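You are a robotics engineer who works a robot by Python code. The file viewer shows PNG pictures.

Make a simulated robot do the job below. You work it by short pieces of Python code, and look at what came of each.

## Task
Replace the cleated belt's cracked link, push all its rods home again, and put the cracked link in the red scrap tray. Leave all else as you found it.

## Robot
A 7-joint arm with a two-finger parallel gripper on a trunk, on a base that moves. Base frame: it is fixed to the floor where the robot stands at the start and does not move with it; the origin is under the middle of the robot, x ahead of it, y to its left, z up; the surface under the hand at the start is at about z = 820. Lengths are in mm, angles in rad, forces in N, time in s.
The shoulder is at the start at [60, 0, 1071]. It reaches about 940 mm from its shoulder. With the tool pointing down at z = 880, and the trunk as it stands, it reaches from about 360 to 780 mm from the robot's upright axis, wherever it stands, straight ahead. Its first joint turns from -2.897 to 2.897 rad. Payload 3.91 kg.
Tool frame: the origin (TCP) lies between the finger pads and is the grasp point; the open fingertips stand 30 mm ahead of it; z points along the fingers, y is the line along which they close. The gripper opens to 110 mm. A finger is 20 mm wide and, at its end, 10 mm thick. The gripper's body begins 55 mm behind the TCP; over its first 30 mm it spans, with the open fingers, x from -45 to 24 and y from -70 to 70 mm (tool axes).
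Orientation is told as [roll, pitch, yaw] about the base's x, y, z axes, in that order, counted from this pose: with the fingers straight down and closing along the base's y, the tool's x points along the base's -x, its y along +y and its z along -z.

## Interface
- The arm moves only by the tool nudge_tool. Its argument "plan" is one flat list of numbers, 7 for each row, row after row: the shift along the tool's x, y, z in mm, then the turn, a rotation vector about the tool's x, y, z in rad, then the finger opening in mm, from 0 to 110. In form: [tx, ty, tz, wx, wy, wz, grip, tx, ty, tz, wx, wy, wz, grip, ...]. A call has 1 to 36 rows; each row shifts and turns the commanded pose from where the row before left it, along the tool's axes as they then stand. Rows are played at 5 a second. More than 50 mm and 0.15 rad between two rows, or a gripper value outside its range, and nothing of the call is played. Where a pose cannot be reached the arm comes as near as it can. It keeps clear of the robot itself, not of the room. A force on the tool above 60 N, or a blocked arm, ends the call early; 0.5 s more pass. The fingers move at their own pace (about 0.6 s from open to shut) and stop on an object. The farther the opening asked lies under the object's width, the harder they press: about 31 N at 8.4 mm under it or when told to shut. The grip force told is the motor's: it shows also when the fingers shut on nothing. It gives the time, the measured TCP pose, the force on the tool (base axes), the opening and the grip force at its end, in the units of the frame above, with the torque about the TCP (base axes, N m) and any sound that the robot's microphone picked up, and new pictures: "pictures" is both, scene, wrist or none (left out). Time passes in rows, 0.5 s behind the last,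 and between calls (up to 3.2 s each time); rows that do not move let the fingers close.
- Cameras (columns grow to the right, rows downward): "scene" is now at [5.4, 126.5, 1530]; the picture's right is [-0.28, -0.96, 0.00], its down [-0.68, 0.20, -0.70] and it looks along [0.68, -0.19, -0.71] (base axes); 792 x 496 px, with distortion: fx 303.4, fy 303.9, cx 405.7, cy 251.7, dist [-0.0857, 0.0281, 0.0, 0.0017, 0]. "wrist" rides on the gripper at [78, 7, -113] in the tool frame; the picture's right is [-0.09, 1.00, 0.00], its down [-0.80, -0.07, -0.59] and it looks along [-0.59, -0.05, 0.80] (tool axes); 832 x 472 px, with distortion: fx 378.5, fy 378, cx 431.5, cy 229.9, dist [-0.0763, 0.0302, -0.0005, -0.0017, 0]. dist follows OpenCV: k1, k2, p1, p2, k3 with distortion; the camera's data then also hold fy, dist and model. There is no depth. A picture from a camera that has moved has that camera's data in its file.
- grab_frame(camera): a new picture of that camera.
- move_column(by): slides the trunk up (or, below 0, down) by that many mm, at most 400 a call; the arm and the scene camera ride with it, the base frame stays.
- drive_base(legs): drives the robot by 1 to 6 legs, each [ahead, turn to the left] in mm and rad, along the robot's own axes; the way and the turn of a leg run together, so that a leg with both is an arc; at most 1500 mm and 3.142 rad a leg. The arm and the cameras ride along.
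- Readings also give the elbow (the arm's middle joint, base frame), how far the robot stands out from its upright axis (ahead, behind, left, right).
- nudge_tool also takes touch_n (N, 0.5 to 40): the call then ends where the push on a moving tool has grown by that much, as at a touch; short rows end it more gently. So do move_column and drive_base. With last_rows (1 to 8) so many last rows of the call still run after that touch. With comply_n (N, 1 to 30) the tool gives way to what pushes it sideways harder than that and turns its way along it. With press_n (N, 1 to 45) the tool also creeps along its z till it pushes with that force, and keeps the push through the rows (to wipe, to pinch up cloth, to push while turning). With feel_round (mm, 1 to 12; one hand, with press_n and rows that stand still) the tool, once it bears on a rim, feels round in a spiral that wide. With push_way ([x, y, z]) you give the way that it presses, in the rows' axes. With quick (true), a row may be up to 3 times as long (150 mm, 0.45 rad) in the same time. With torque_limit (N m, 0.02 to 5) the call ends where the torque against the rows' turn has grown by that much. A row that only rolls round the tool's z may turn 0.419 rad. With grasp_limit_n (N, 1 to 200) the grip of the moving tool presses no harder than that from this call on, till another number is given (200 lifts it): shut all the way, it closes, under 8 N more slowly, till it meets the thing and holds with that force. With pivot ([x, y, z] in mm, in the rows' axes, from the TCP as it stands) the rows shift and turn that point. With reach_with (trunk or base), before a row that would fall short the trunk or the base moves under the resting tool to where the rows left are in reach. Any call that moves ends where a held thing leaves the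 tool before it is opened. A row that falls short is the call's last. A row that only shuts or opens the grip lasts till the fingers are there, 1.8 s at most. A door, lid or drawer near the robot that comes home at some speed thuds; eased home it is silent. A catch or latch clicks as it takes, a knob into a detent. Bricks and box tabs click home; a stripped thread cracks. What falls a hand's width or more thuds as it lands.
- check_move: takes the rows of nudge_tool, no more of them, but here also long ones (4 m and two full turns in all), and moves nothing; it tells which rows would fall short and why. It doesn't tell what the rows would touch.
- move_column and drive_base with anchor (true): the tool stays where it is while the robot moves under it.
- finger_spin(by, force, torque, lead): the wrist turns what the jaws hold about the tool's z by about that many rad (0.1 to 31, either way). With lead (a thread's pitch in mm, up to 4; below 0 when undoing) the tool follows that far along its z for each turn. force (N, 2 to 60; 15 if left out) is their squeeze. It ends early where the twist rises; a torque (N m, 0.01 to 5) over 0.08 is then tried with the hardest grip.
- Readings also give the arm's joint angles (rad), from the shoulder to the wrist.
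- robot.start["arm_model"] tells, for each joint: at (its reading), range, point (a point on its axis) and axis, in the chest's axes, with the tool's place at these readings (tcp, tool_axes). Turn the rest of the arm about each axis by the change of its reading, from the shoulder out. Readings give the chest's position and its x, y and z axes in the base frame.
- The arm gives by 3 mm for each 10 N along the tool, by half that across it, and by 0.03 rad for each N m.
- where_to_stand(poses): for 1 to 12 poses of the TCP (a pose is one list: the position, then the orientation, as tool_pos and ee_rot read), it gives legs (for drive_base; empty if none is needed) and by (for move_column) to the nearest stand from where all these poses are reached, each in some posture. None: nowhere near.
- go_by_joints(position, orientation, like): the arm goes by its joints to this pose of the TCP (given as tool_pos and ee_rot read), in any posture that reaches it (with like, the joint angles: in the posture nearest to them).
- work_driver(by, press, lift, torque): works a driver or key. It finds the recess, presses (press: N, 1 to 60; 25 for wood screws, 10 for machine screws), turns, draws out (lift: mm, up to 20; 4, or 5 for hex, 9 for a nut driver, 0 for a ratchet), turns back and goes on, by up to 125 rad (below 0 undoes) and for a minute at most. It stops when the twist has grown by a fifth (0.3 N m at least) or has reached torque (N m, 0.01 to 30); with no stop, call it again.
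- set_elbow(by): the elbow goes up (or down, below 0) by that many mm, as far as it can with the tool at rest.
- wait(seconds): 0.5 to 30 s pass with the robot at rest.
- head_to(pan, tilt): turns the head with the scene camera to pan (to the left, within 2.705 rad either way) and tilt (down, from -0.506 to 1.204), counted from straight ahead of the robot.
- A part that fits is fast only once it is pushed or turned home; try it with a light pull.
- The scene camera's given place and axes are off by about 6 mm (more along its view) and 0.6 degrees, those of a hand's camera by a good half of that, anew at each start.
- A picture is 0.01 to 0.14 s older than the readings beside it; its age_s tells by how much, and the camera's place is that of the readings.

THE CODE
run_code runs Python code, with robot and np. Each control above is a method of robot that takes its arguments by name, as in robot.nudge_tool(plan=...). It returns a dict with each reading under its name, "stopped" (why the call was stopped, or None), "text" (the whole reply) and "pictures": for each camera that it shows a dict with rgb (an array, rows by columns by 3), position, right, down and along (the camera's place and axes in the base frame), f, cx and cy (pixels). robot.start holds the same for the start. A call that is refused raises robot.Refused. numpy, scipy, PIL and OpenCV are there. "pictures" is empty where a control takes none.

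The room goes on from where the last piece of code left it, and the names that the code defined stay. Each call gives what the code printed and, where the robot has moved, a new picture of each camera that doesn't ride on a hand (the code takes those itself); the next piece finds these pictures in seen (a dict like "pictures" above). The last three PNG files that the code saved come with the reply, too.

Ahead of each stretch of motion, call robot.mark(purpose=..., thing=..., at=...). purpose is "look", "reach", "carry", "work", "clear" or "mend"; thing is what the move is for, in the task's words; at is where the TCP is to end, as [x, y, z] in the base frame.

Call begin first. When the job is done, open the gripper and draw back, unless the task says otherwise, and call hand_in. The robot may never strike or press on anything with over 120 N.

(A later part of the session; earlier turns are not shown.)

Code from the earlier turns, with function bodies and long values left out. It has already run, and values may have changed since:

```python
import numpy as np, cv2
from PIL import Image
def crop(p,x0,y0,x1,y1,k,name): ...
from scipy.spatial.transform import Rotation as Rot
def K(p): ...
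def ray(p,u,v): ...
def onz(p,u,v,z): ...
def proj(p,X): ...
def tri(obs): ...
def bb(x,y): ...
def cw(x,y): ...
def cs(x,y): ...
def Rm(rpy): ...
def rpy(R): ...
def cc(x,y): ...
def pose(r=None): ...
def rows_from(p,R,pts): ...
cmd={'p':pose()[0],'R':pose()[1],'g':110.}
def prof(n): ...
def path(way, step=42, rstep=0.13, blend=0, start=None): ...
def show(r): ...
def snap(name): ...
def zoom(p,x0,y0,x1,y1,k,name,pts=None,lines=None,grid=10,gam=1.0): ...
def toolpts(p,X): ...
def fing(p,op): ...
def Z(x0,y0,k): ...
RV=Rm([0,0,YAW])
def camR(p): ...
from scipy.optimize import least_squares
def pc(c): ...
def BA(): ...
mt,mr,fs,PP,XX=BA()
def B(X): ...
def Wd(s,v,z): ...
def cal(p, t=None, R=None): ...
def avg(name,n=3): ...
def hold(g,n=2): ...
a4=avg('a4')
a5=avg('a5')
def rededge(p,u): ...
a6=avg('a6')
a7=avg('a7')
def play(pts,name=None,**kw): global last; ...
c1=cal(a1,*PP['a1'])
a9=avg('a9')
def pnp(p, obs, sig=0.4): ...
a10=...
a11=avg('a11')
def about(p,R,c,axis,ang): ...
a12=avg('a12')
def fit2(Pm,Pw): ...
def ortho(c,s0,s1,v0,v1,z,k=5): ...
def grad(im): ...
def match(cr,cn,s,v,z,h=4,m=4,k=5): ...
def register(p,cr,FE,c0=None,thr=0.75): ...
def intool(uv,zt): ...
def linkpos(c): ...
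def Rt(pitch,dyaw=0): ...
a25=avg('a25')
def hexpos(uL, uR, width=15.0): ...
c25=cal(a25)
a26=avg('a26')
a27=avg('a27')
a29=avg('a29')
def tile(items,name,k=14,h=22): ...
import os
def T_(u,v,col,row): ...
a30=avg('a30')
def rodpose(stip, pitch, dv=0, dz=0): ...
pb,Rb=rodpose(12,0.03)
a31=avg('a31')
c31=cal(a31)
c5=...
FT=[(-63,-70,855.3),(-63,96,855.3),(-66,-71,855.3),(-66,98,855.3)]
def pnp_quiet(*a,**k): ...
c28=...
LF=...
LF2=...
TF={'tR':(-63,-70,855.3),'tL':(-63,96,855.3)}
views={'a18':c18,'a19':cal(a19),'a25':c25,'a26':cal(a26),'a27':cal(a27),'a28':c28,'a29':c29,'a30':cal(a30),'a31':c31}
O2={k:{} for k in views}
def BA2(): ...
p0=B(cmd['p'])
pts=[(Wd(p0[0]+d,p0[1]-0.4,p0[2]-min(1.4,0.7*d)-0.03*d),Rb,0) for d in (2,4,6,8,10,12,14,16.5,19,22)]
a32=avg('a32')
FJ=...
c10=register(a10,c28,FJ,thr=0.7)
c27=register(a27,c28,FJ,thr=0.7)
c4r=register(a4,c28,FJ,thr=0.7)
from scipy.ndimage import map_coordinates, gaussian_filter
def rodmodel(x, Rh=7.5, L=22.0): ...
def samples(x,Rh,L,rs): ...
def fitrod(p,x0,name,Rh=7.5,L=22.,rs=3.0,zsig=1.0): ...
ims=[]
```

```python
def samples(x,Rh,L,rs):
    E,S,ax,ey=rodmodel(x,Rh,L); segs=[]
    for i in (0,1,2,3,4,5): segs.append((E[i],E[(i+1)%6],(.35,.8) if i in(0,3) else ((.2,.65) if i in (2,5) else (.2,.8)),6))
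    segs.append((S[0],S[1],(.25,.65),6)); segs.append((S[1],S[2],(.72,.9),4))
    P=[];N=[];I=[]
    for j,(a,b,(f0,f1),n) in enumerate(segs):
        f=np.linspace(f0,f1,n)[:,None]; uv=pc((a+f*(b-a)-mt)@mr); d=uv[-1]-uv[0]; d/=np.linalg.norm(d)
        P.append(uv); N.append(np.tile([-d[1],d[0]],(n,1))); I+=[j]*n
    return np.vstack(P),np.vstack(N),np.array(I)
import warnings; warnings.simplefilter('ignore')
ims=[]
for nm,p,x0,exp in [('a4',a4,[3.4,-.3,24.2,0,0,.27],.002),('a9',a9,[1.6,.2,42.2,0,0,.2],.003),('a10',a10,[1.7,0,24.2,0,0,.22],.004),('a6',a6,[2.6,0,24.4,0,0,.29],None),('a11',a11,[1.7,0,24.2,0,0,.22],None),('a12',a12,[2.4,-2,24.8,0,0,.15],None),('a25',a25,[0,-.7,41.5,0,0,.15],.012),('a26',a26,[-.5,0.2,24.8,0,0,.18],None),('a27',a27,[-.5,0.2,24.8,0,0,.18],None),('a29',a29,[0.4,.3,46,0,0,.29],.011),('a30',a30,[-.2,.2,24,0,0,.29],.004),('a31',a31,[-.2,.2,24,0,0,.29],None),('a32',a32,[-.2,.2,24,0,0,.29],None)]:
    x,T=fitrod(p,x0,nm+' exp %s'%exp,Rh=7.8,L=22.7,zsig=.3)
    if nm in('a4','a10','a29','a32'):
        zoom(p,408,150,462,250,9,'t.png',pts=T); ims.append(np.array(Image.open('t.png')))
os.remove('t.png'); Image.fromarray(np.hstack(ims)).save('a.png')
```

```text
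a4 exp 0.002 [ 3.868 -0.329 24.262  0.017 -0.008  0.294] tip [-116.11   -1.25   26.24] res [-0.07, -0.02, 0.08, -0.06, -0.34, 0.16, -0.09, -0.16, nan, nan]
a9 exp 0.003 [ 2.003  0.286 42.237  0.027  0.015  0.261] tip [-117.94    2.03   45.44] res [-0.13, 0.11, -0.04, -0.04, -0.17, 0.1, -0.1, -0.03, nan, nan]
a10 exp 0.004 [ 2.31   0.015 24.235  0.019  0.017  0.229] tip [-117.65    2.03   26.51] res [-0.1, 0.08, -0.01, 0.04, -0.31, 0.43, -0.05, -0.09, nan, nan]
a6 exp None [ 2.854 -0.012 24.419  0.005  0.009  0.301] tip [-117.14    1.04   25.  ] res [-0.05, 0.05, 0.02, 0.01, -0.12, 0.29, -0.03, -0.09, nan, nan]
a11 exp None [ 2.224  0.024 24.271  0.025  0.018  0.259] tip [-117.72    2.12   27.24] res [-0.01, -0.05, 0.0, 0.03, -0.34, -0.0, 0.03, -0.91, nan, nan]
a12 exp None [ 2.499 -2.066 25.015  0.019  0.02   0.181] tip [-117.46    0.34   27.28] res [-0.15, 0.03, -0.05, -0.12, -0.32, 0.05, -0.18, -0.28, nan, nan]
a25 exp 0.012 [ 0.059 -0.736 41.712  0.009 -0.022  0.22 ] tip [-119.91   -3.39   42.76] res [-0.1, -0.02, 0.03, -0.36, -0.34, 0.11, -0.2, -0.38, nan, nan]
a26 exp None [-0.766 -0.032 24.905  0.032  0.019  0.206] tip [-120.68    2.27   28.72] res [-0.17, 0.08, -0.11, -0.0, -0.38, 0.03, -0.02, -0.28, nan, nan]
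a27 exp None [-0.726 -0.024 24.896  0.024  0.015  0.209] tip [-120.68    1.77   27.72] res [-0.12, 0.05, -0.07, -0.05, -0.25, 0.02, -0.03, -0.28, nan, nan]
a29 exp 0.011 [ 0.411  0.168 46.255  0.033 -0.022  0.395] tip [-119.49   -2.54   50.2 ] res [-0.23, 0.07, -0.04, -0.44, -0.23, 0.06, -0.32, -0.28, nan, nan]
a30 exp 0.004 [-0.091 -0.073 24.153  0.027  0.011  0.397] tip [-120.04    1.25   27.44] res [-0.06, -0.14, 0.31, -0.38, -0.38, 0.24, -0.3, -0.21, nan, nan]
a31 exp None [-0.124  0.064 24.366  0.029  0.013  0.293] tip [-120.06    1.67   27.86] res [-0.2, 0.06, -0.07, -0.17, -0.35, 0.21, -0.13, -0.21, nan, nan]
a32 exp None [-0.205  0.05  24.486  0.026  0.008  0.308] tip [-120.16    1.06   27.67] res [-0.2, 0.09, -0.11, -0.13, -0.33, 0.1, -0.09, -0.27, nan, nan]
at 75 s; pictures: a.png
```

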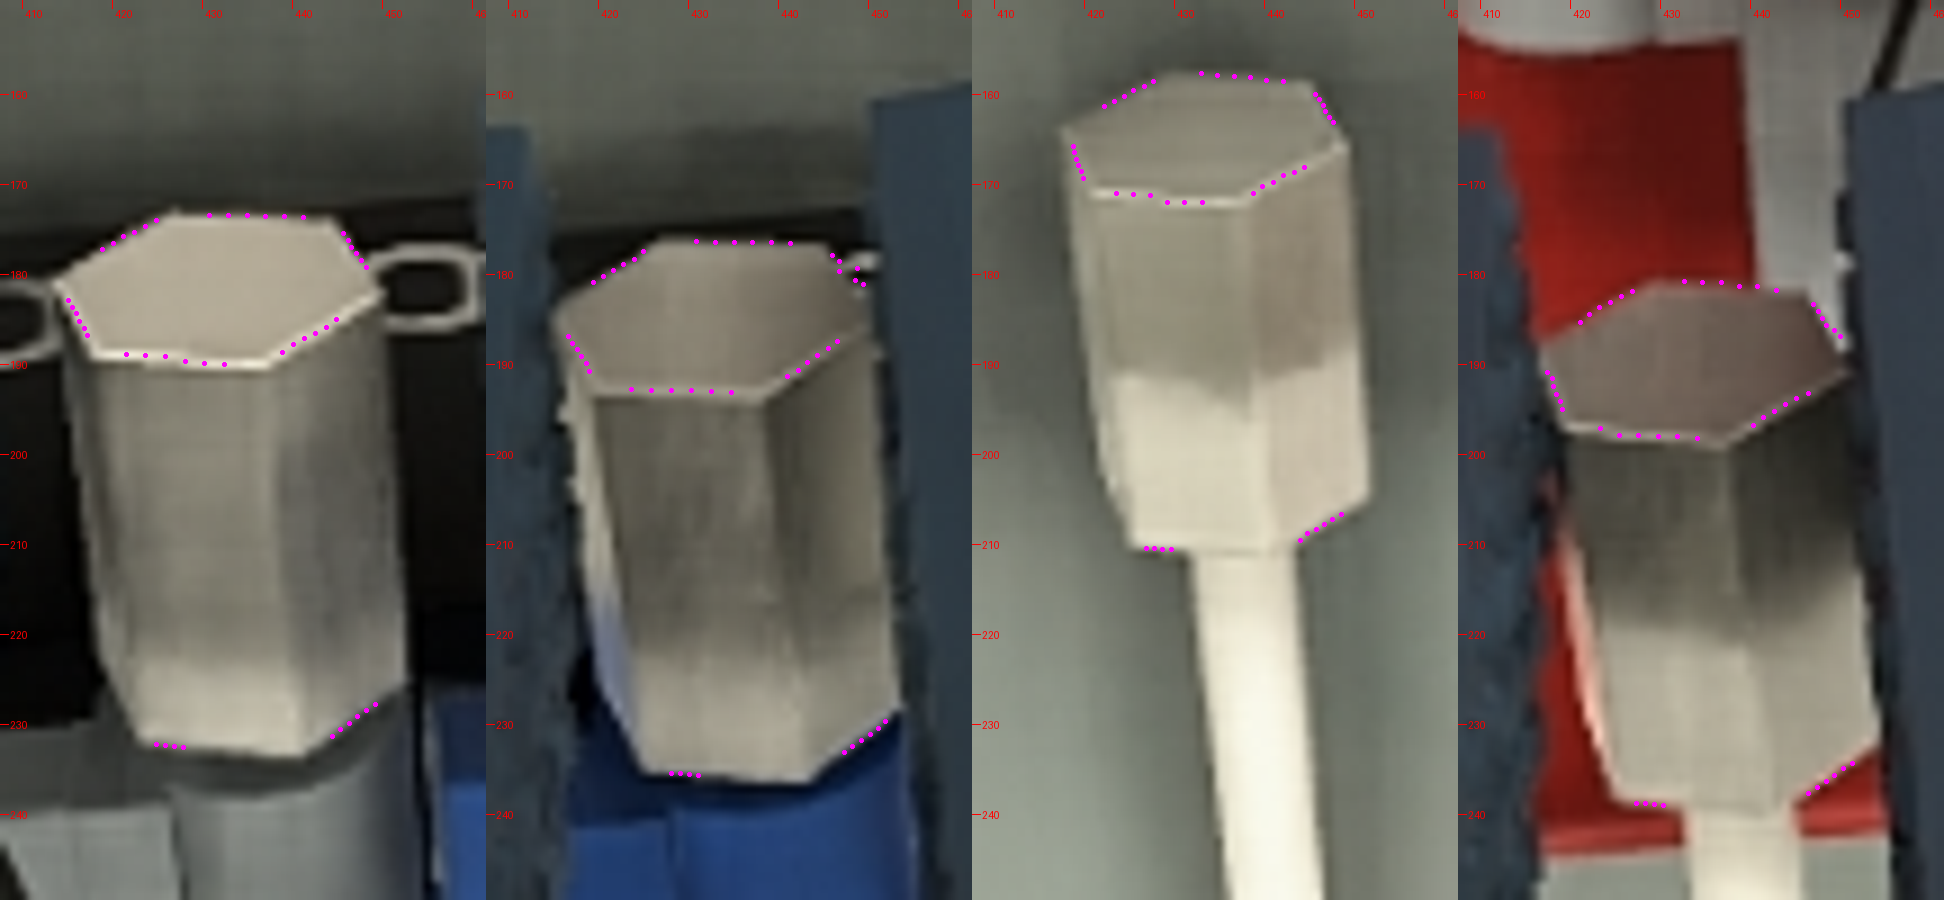

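```python
c32=cal(a32); views['a32']=c32; O2['a32']={}
for ref,FF,h,m in((c31,LF,3.5,3.5),(c25,LF2,3.5,3.5),(c31,TF,8,6)):
    for n,(s,v,z) in FF.items():
        uv=proj(c32,np.array([Wd(s+a*h,v+b*h,z) for a in(-1,1) for b in(-1,1)]))
        if uv[:,0].min()<3 or uv[:,0].max()>828 or uv[:,1].min()<3 or uv[:,1].max()>275: continue
        ds,dv,q=match(ref,c32,s,v,z,h=h,m=m)
        if q>0.8 and max(abs(ds),abs(dv))<m-0.3: O2['a32'][n]=proj(c32,Wd(s+ds,v+dv,z))[0]
for k in ('a25','a26'): O2[k].pop('tR',None)
P2,X2=BA2()
tipT=np.array([-120.2,1.1,25.5])
for k in('a30','a31','a32'):
    t,R=P2[k]; print(k,'tcp',B(t).round(2),rpy(R).round(4),'tip',B(t+R@tipT).round(2))
print({n:B(X2[n]).round(1) for n in('tR','tL','k4','m0') if n in X2})
fr=[robot.grab_frame(camera='scene')['pictures']['scene'] for _ in range(4)]; s=fr[0]; s['rgb']=np.mean([f['rgb'] for f in fr],0).astype(np.uint8)
zoom(s,285,245,385,325,12,'a.png',pts=proj(s,np.array([Wd(20,1.4,870.4),Wd(20,-49.4,870.4)])))
```

```text
a18 rms 0.19 [-0.48  0.21  0.31] [-0.001  0.002 -0.001]
a19 rms 0.13 [ 0.87 -0.27 -0.16] [ 0.001 -0.001 -0.003]
a25 rms 0.74 [-0.34  1.2   0.06] [ 0.     0.001 -0.002]
a26 rms 1.14 [-0.3   0.12 -1.01] [-0.    -0.001  0.001]
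a27 rms 0.24 [-0.57 -0.59 -0.3 ] [-0.  0.  0.]
a28 rms 0.11 [-0.46 -0.18  0.23] [ 0.     0.001 -0.   ]
a29 rms 0.26 [ 0.44  0.72 -0.12] [ 0.    -0.002  0.003]
a30 rms 0.10 [ 0.37  0.51 -0.01] [-0.001 -0.     0.003]
a31 rms 0.31 [-0.16  0.77  0.87] [ 0.001 -0.001 -0.001]
a32 rms 0.16 [-0.04  0.36 -0.31] [ 0.001  0.    -0.001]
a30 tcp [-135.67 -135.91  852.3 ] [ 0.001  0.047 -0.109] tip [ -16.81 -134.04  821.15]
a31 tcp [-107.85    0.5   900.21] [ 0.003  0.03  -0.113] tip [ 11.53   1.9  871.15]
a32 tcp [-101.04    0.64  898.06] [ 0.001  0.03  -0.113] tip [ 18.34   2.07 868.97]
{'tR': array([-64.1, -68.8, 857.2]), 'tL': array([-64.2,  96. , 857.5]), 'k4': array([-127.2,   11.5,  838.4]), 'm0': array([-105.5,   13.7,  838.4])}
at 75 s; pictures: a.png
```

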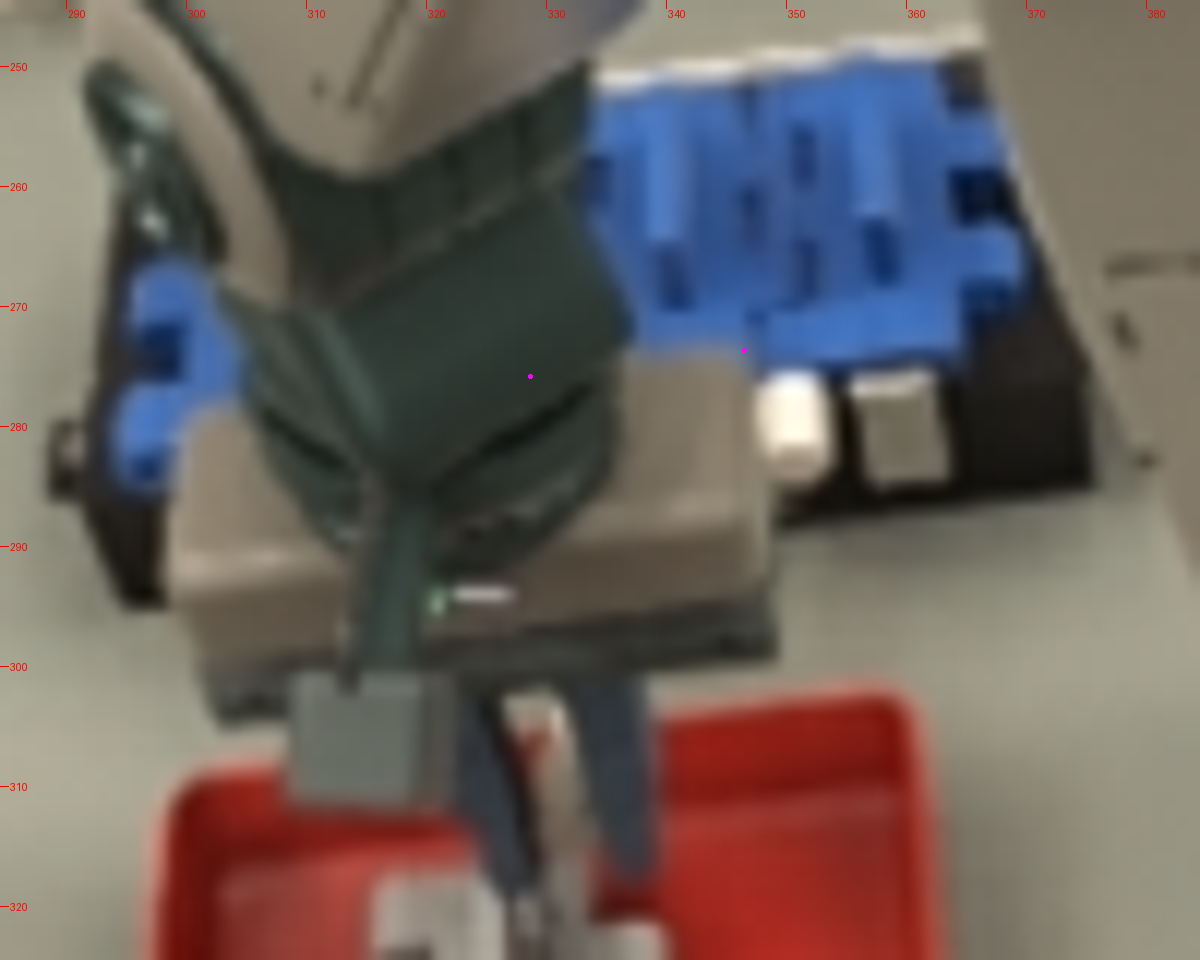

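```python
robot.mark(purpose='mend',thing='loose rod',at=list(Wd(-86,-0.3,898)))
p0=B(cmd['p']); print(p0)
pts=[(Wd(p0[0]-0.8,p0[1]-0.7,p0[2]+1.2),Rb,0),(Wd(p0[0]-0.5,p0[1]-1.1,p0[2]+1.7),Rb,0)]+[(Wd(p0[0]+d,p0[1]-1.1,p0[2]+1.7-0.03*d),Rb,0) for d in (1,2.5,4,5.5,7,9,11.5,14.5)]
r=play(pts,touch_n=3.5)
a33=avg('a33'); zoom(a33,330,130,540,290,6,'a.png')
```

```text
[-100.989    0.8    896.78 ]
t 77.4 pos [538.5, 192.8, 899.2] rot [0.002, 0.03, -0.11] F [0.3, 0.2, 0.3] M [0.0, -0.05, 0.04] open 14.7 grip 30.7 stopped None {}
cmd [-86.5  -0.3 898. ] read [-85.8  -2.1 899.2]
at 77 s; pictures: scene, w.png, a.png
```

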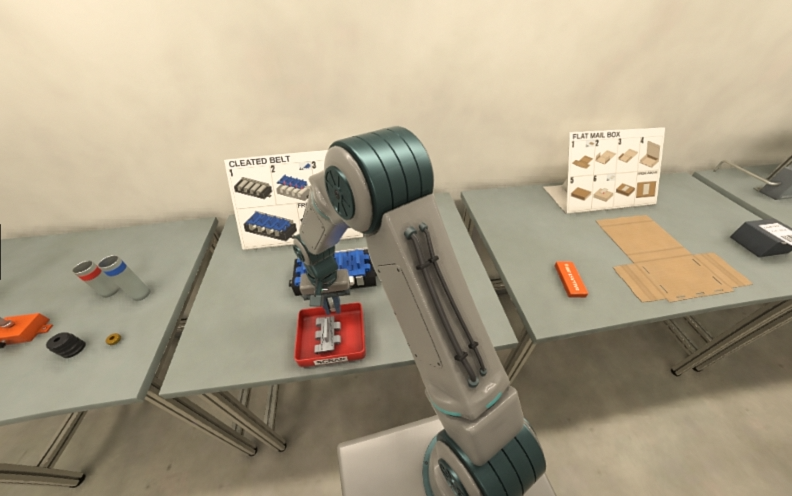

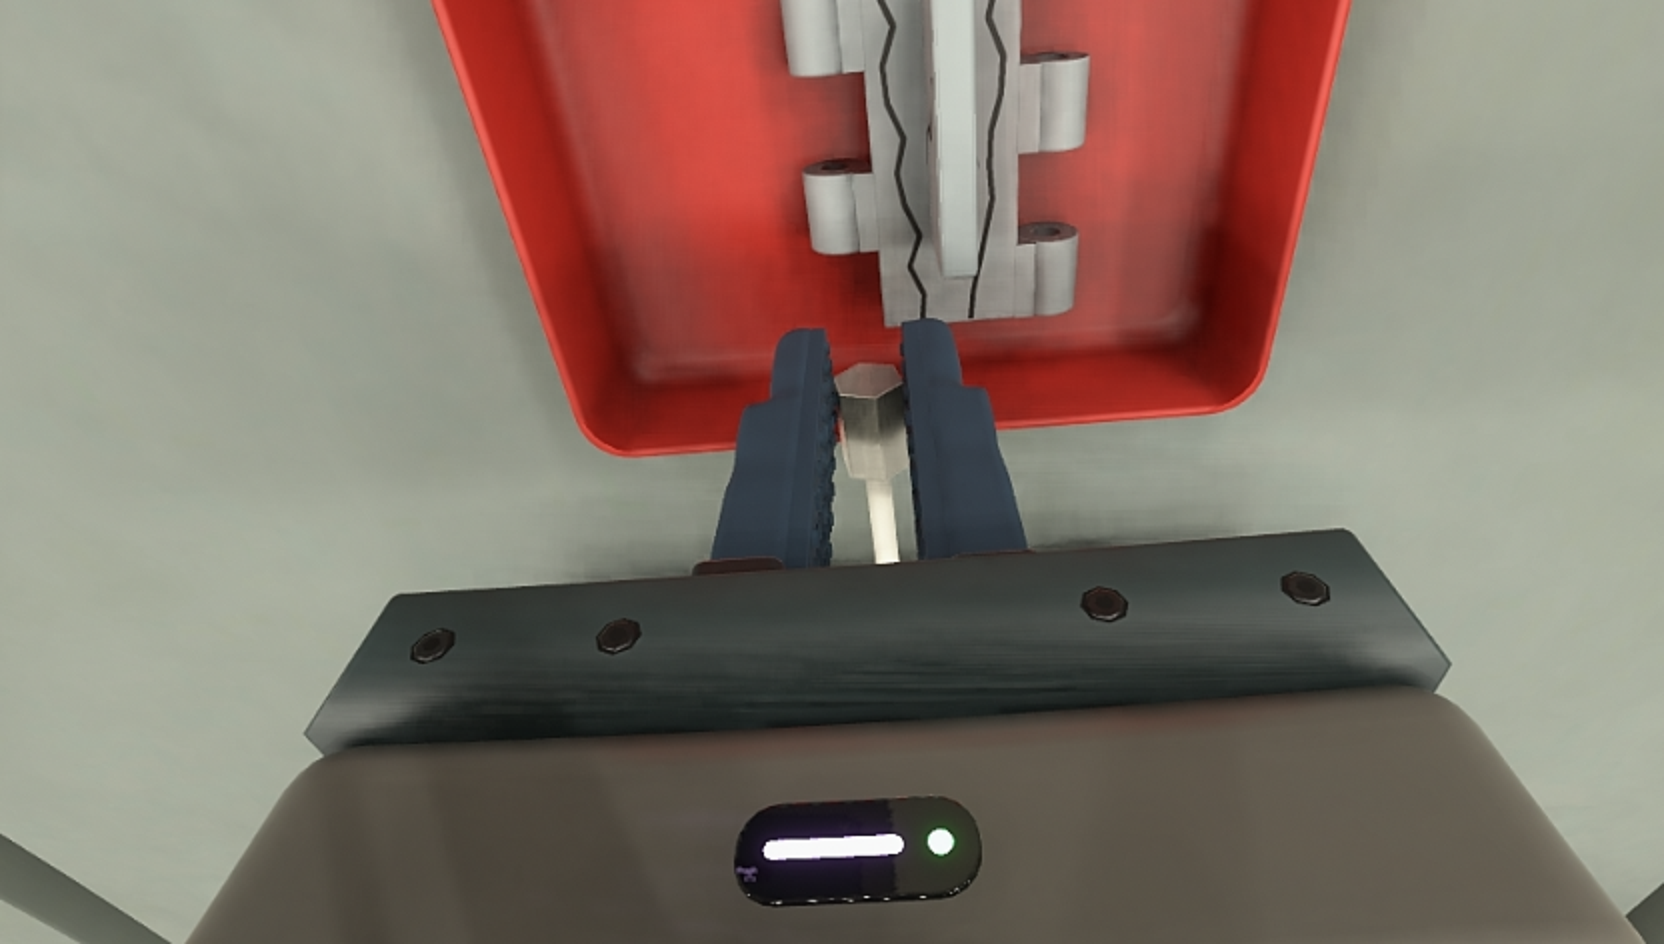

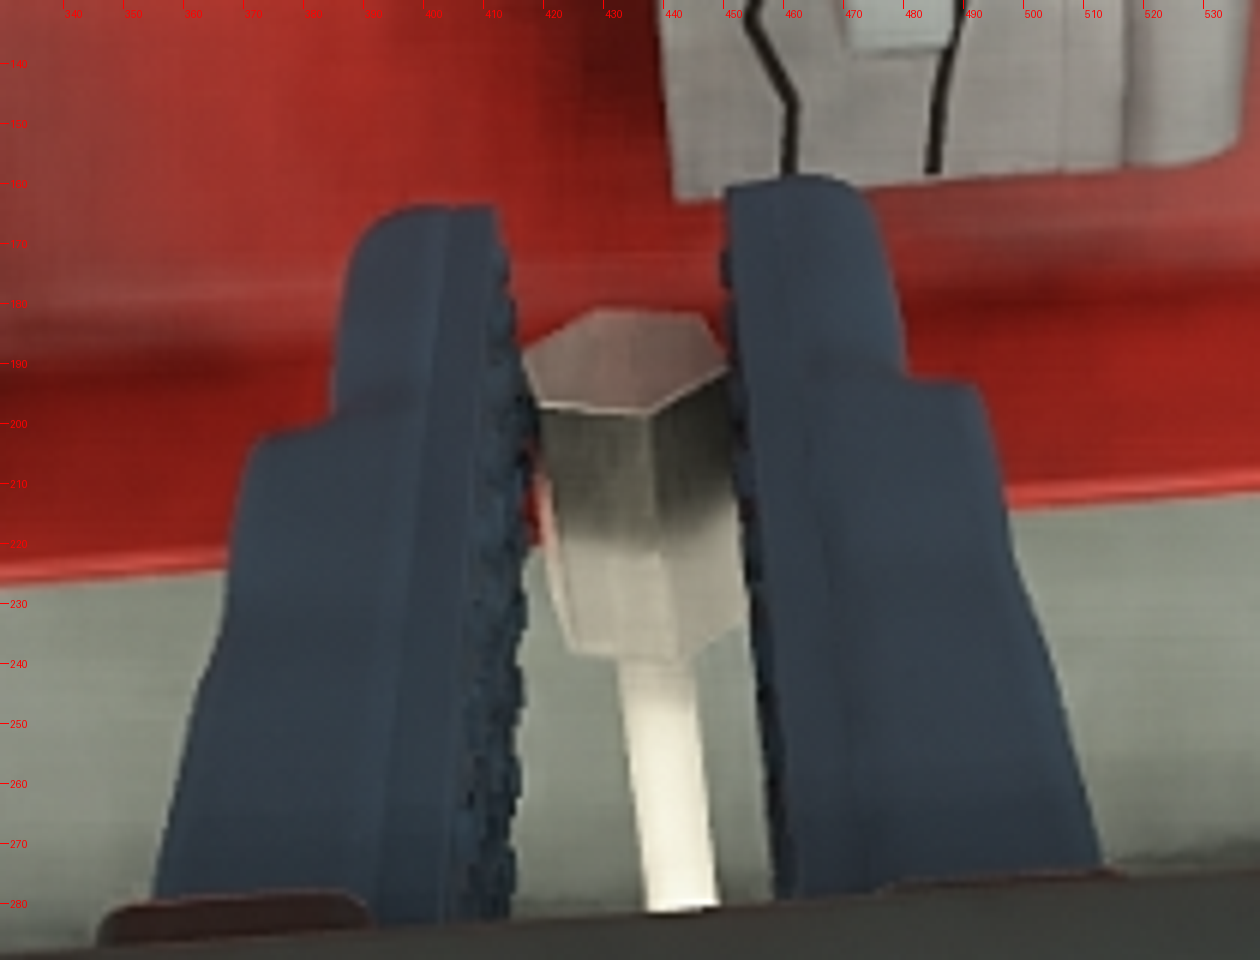

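```python
robot.mark(purpose='work',thing='rod on the left of the new link',at=list(Wd(-2.5,1.2,893.7)))
RL2=Rt(-0.010,-0.008)
pts=[(Wd(-85.8,0.4,895.9),Rt(0.009,-0.004),0),(Wd(-84.5,1.1,893.8),RL2,0)]+[(Wd(s,1.2,893.7),RL2,0) for s in np.r_[-82,-79,np.arange(-75,-7,4.8)]]
r=play(pts,touch_n=7)
a34=avg('a34'); zoom(a34,300,130,600,290,5,'a.png')
```

```text
t 81.7 pos [616.7, 187.3, 895.5] rot [0.004, -0.009, -0.122] F [-0.3, 1.1, 1.4] M [0.02, 0.02, 0.12] open 14.7 grip 31.1 stopped None {}
cmd [ -7.8   1.2 893.7] read [ -7.5   1.4 895.5]
at 82 s; pictures: scene, w.png, a.png
```

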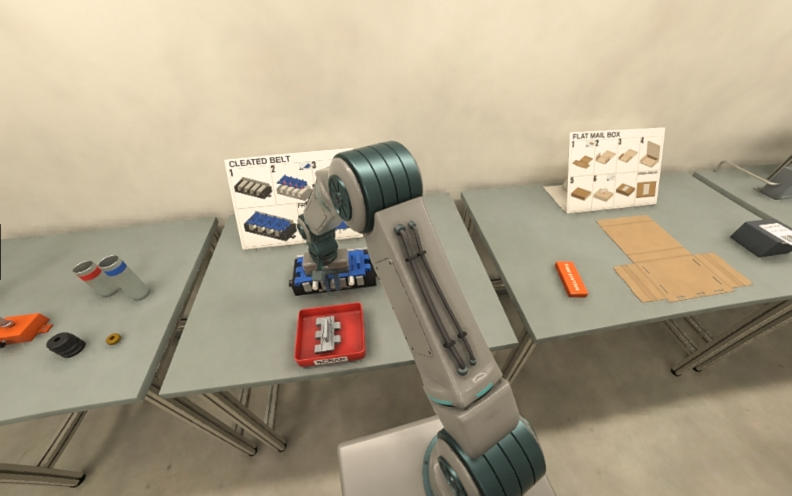

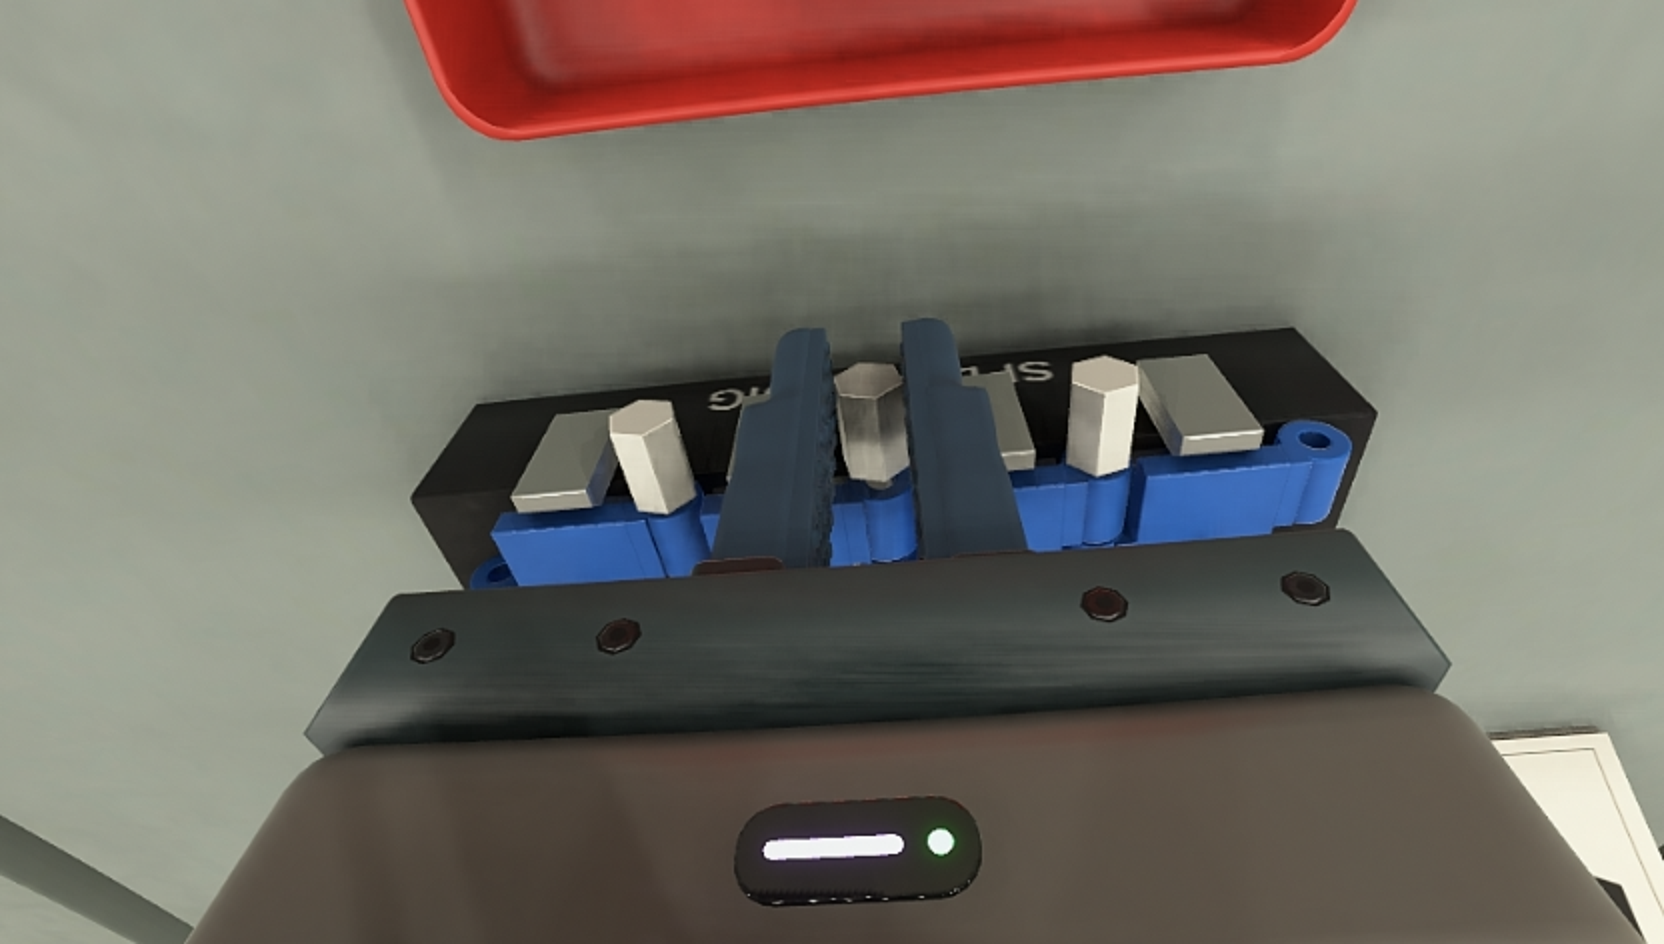

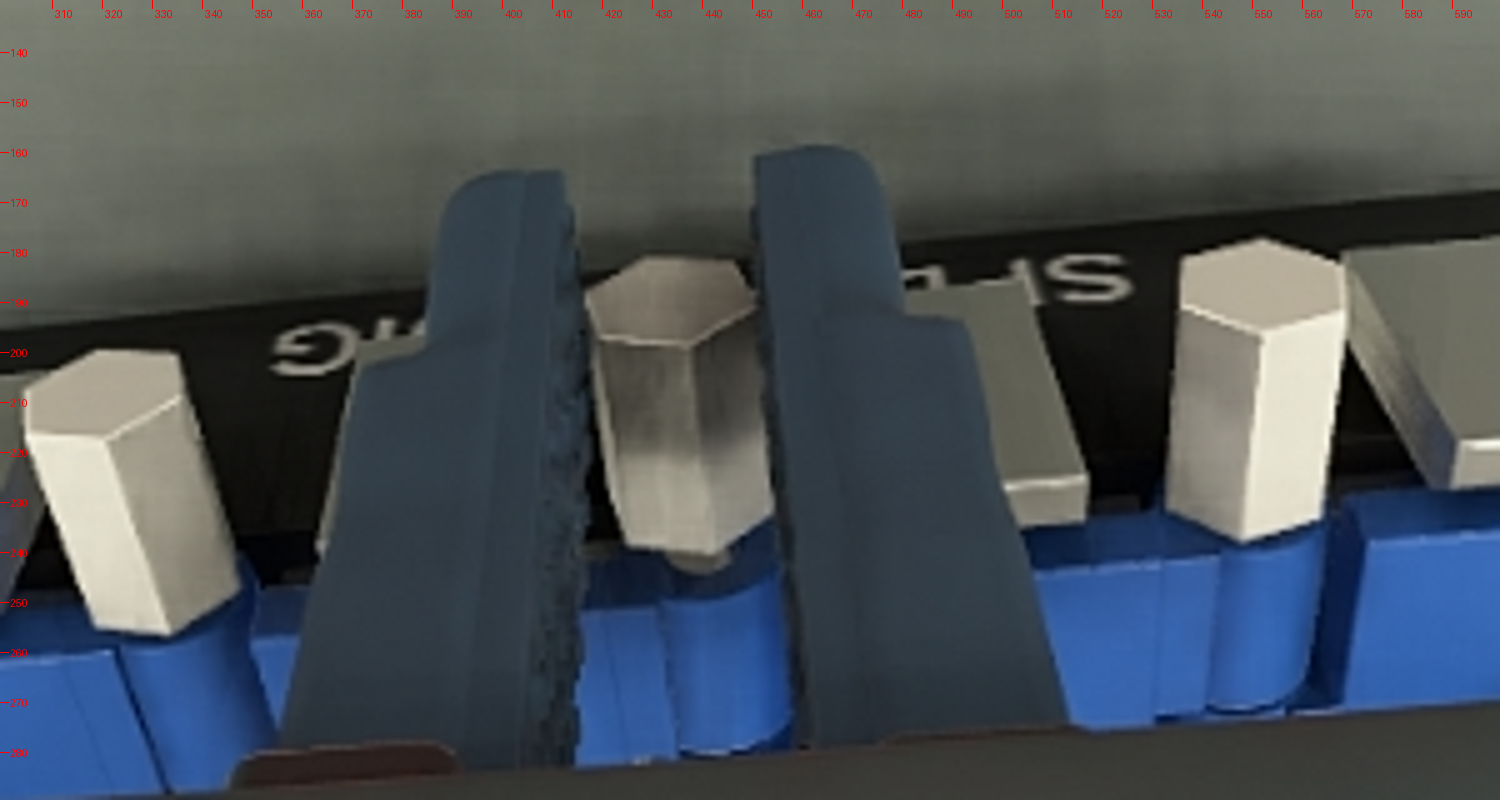

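```python
RL3=Rt(-0.010,-0.005)
pts=[(Wd(s,1.2,893.8),RL3,0) for s in (-6,-4.5,-3,-1.8,-0.6,0.6,1.8)]
r=play(pts,touch_n=7)
a35=avg('a35'); zoom(a35,290,140,590,290,5,'a.png')
```

```text
t: 83.4
tool_pos: [620.8, 185.8, 896.4]
ee_rot: [0.0, 0.0, -0.124]
contact_force: [-2.6, 0.7, 1.2]
moment: [0.01, 0.12, 0.01]
opening: 14.7
finger_force: 31.4
joint angles: [-0.274, 0.726, 0.099, 1.663, -0.094, 0.754, 0.539]
elbow: [374.9, 77.0, 1331.7]
joints allow a turn about the tool's z of: [3.316, -4.189]
trunk travel left (down, up): [-515.0, 95.0]
robot x, y, heading: [44.1, -2.1, 0.0]
stands out: [633.0, 250.0, 258.0, 258.0]
chest position: [44.4, -0.6, 1070.8]
chest axes: [[1.0, 0.0002, 0.0002], [-0.0002, 1.0, -0.0002], [-0.0002, 0.0002, 1.0]]
head pan, tilt: [-0.281, 0.791]
stopped in row 6: the force on the tool changed by as much as was asked; the commanded pose now lies on the row's line, as far along as the tool got
t 83.4 pos [620.8, 185.8, 896.4] rot [0.0, 0.0, -0.124] F [-2.6, 0.7, 1.2] M [0.01, 0.12, 0.01] open 14.7 grip 31.4 stopped stopped in row 6: the force on the tool changed by as much as was asked; the commanded pose now lies on the row's line, as far along as the tool got {}
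cmd [ -3.3   1.2 893.8] read [ -3.3   0.4 896.4]
at 83 s; pictures: scene, w.png, a.png
```

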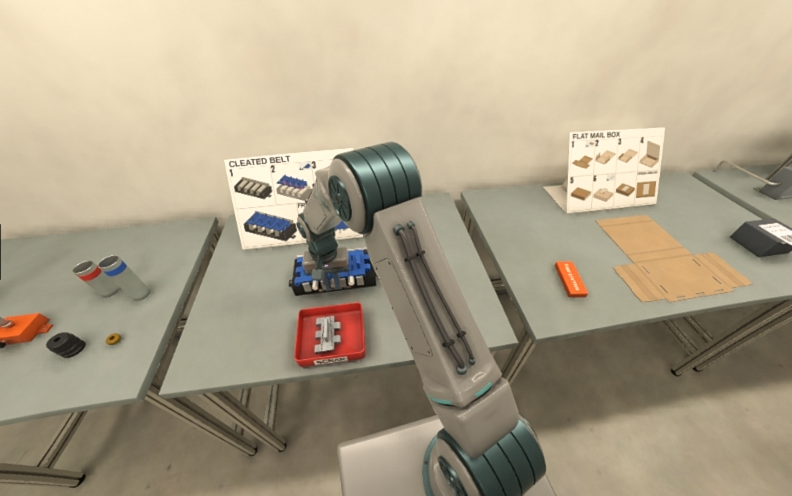

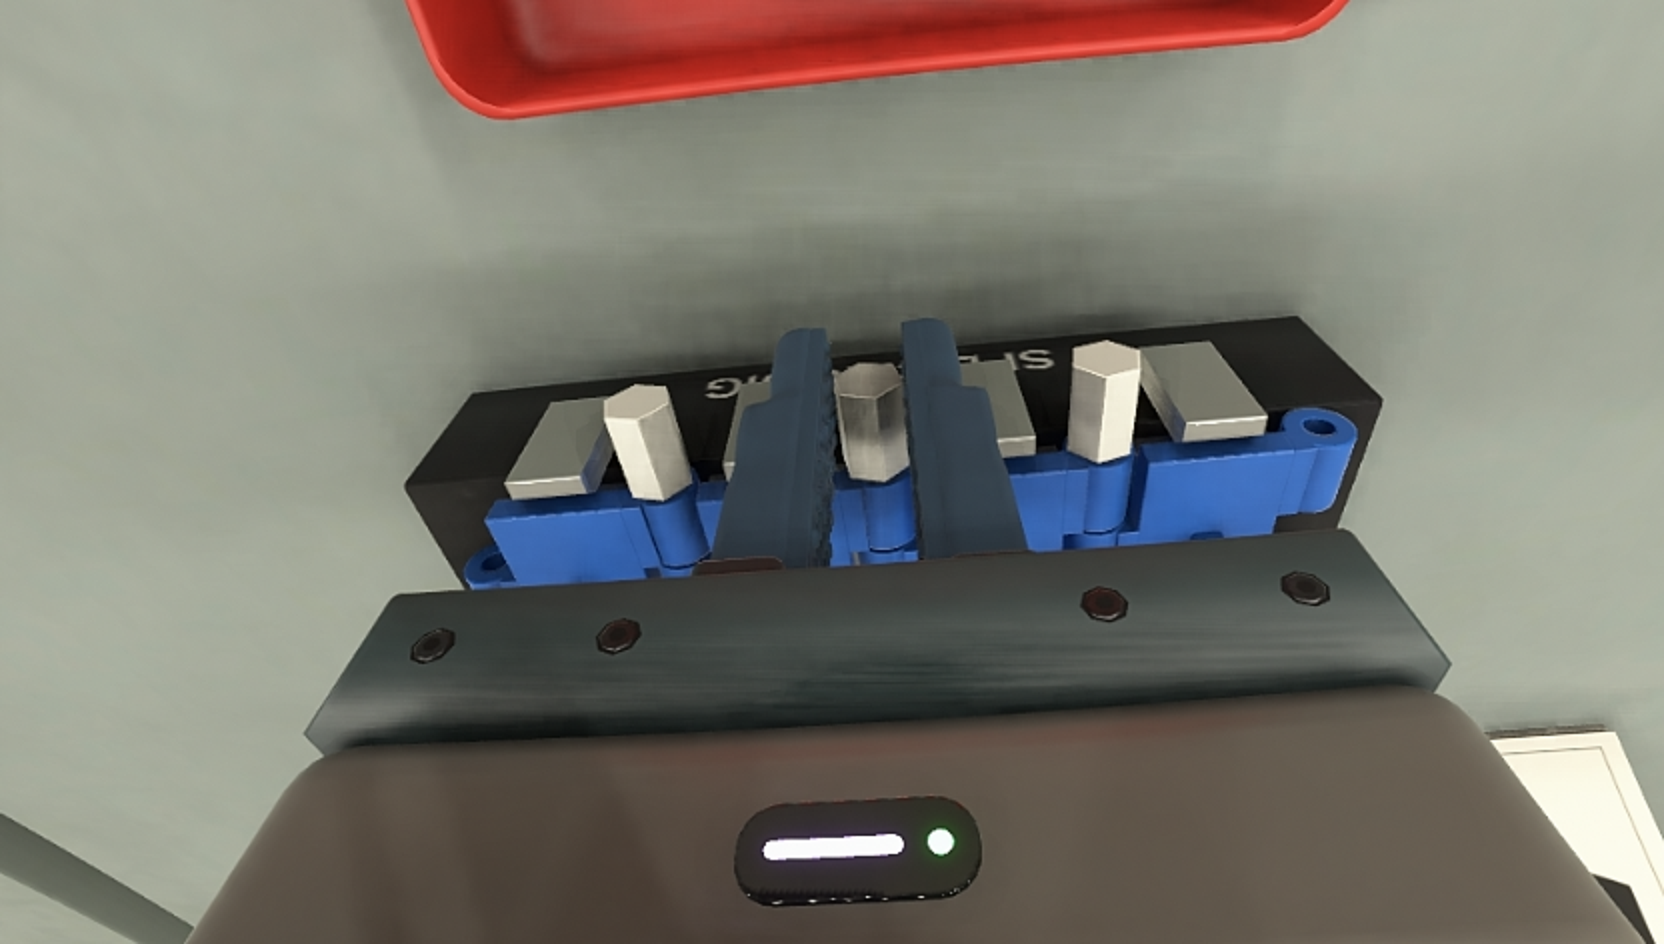

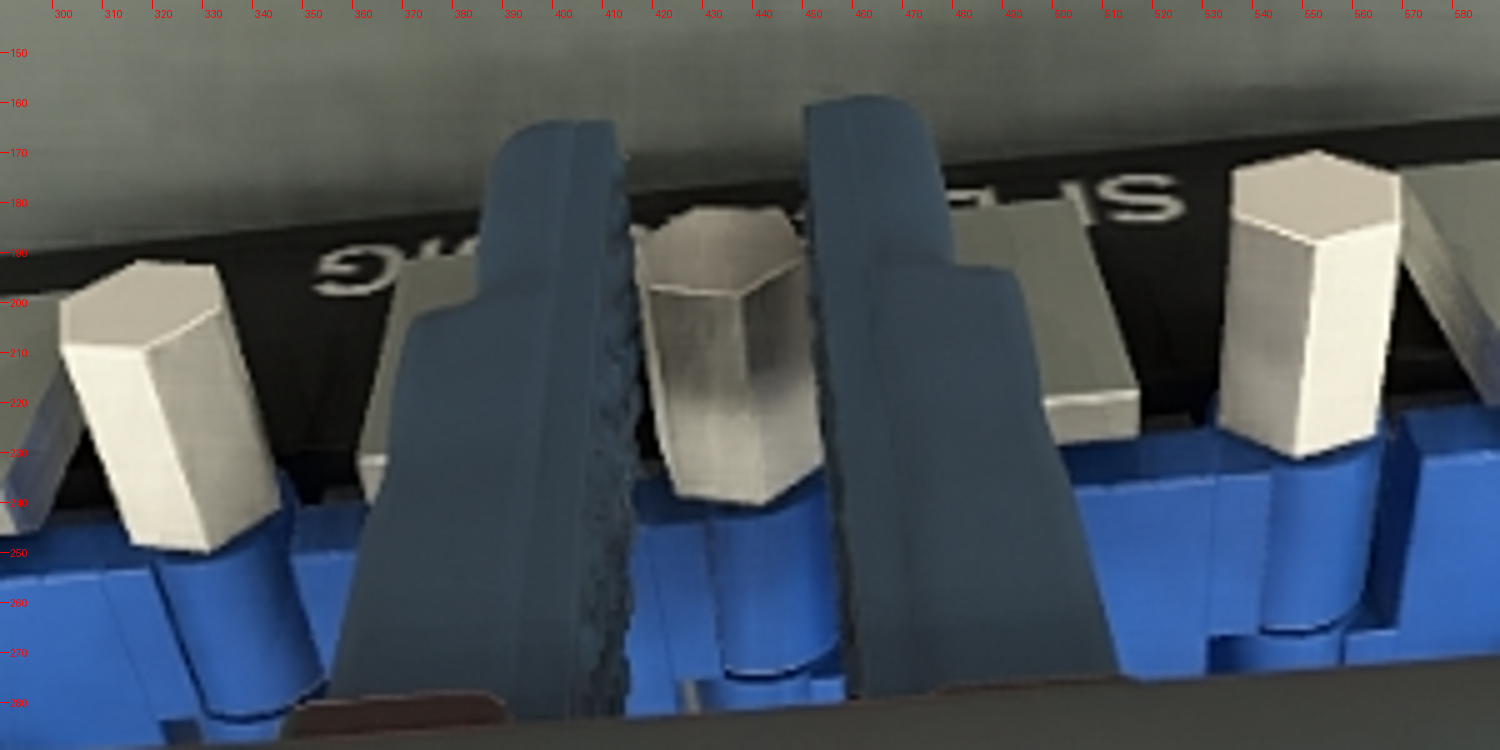

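```python
robot.mark(purpose='clear',thing='rod on the left of the new link',at=list(Wd(-12,0,1005)))
r=play(hold(26,2)+[(Wd(-4.5,1.2,901),RL3,26),(Wd(-6,1.2,915),RL3,26)]+[(Wd(-8,1,940),RV,40),(Wd(-10,0.5,970),RV,75),(Wd(-11.5,0,993),RV,105),(Wd(-12,0,1005),RV,110)])
a36=avg('a36')
FJ2=[(20.4,-120.7,862.3),(20.4,124,862),(11,36.3,877),(11,18,877),(11,69.5,877),(11,87.5,877),(19.5,-120,819.3),(19,122.8,819.3),(11,-15,877),(11,-33,877),(11,-84,877),(11,-65.7,877),(129,-109,877)]
c36=register(a36,c1,FJ2,thr=0.7)
for n,v in (('right',-49.5),('middle',1.3),('left',52.7)): print(n,'head end vs start',np.round(match(c1,c36,-3,v,870.4,h=9,m=4),2))
Image.fromarray(np.vstack([ortho(c,-15,135,-125,130,876,5) for c in (c1,c36)])).save('a.png')
zoom(a36,310,95,560,200,7,'b.png')
```

```text
t 85.6 pos [613.3, 184.7, 1006.6] rot [0.004, 0.001, -0.113] F [-0.3, 0.3, 0.1] M [-0.04, -0.01, -0.03] open 110.1 grip 0.0 stopped None {}
cmd [ -12.   -0. 1005.] read [ -10.6   -1.5 1006.6]
pnp shift [ 0.251 -1.523  0.259  0.009 -0.001 -0.006] res [-0.2 -0.2 -0.3 -0.  -0.1  0.2  0.   1.1  0.5  0.8  0.4 -0.6 -0.2 -1.1]
pnp shift [ 0.215 -1.46   0.227  0.009 -0.001 -0.006] res [-0.3 -0.4 -0.5 -0.1 -0.1  0.3  0.1  1.4  0.5  0.9  0.6 -0.5 -0.2 -0.9]
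7 tcp [ -10.85   -2.65 1006.4 ] rpy [ 0.012  0.001 -0.119]
right head end vs start [-0.55 -1.16  0.84]
middle head end vs start [-0.34 -0.97  0.84]
left head end vs start [-0.1  -1.45  0.45]
at 86 s; pictures: scene, w.png, a.png, b.png
```

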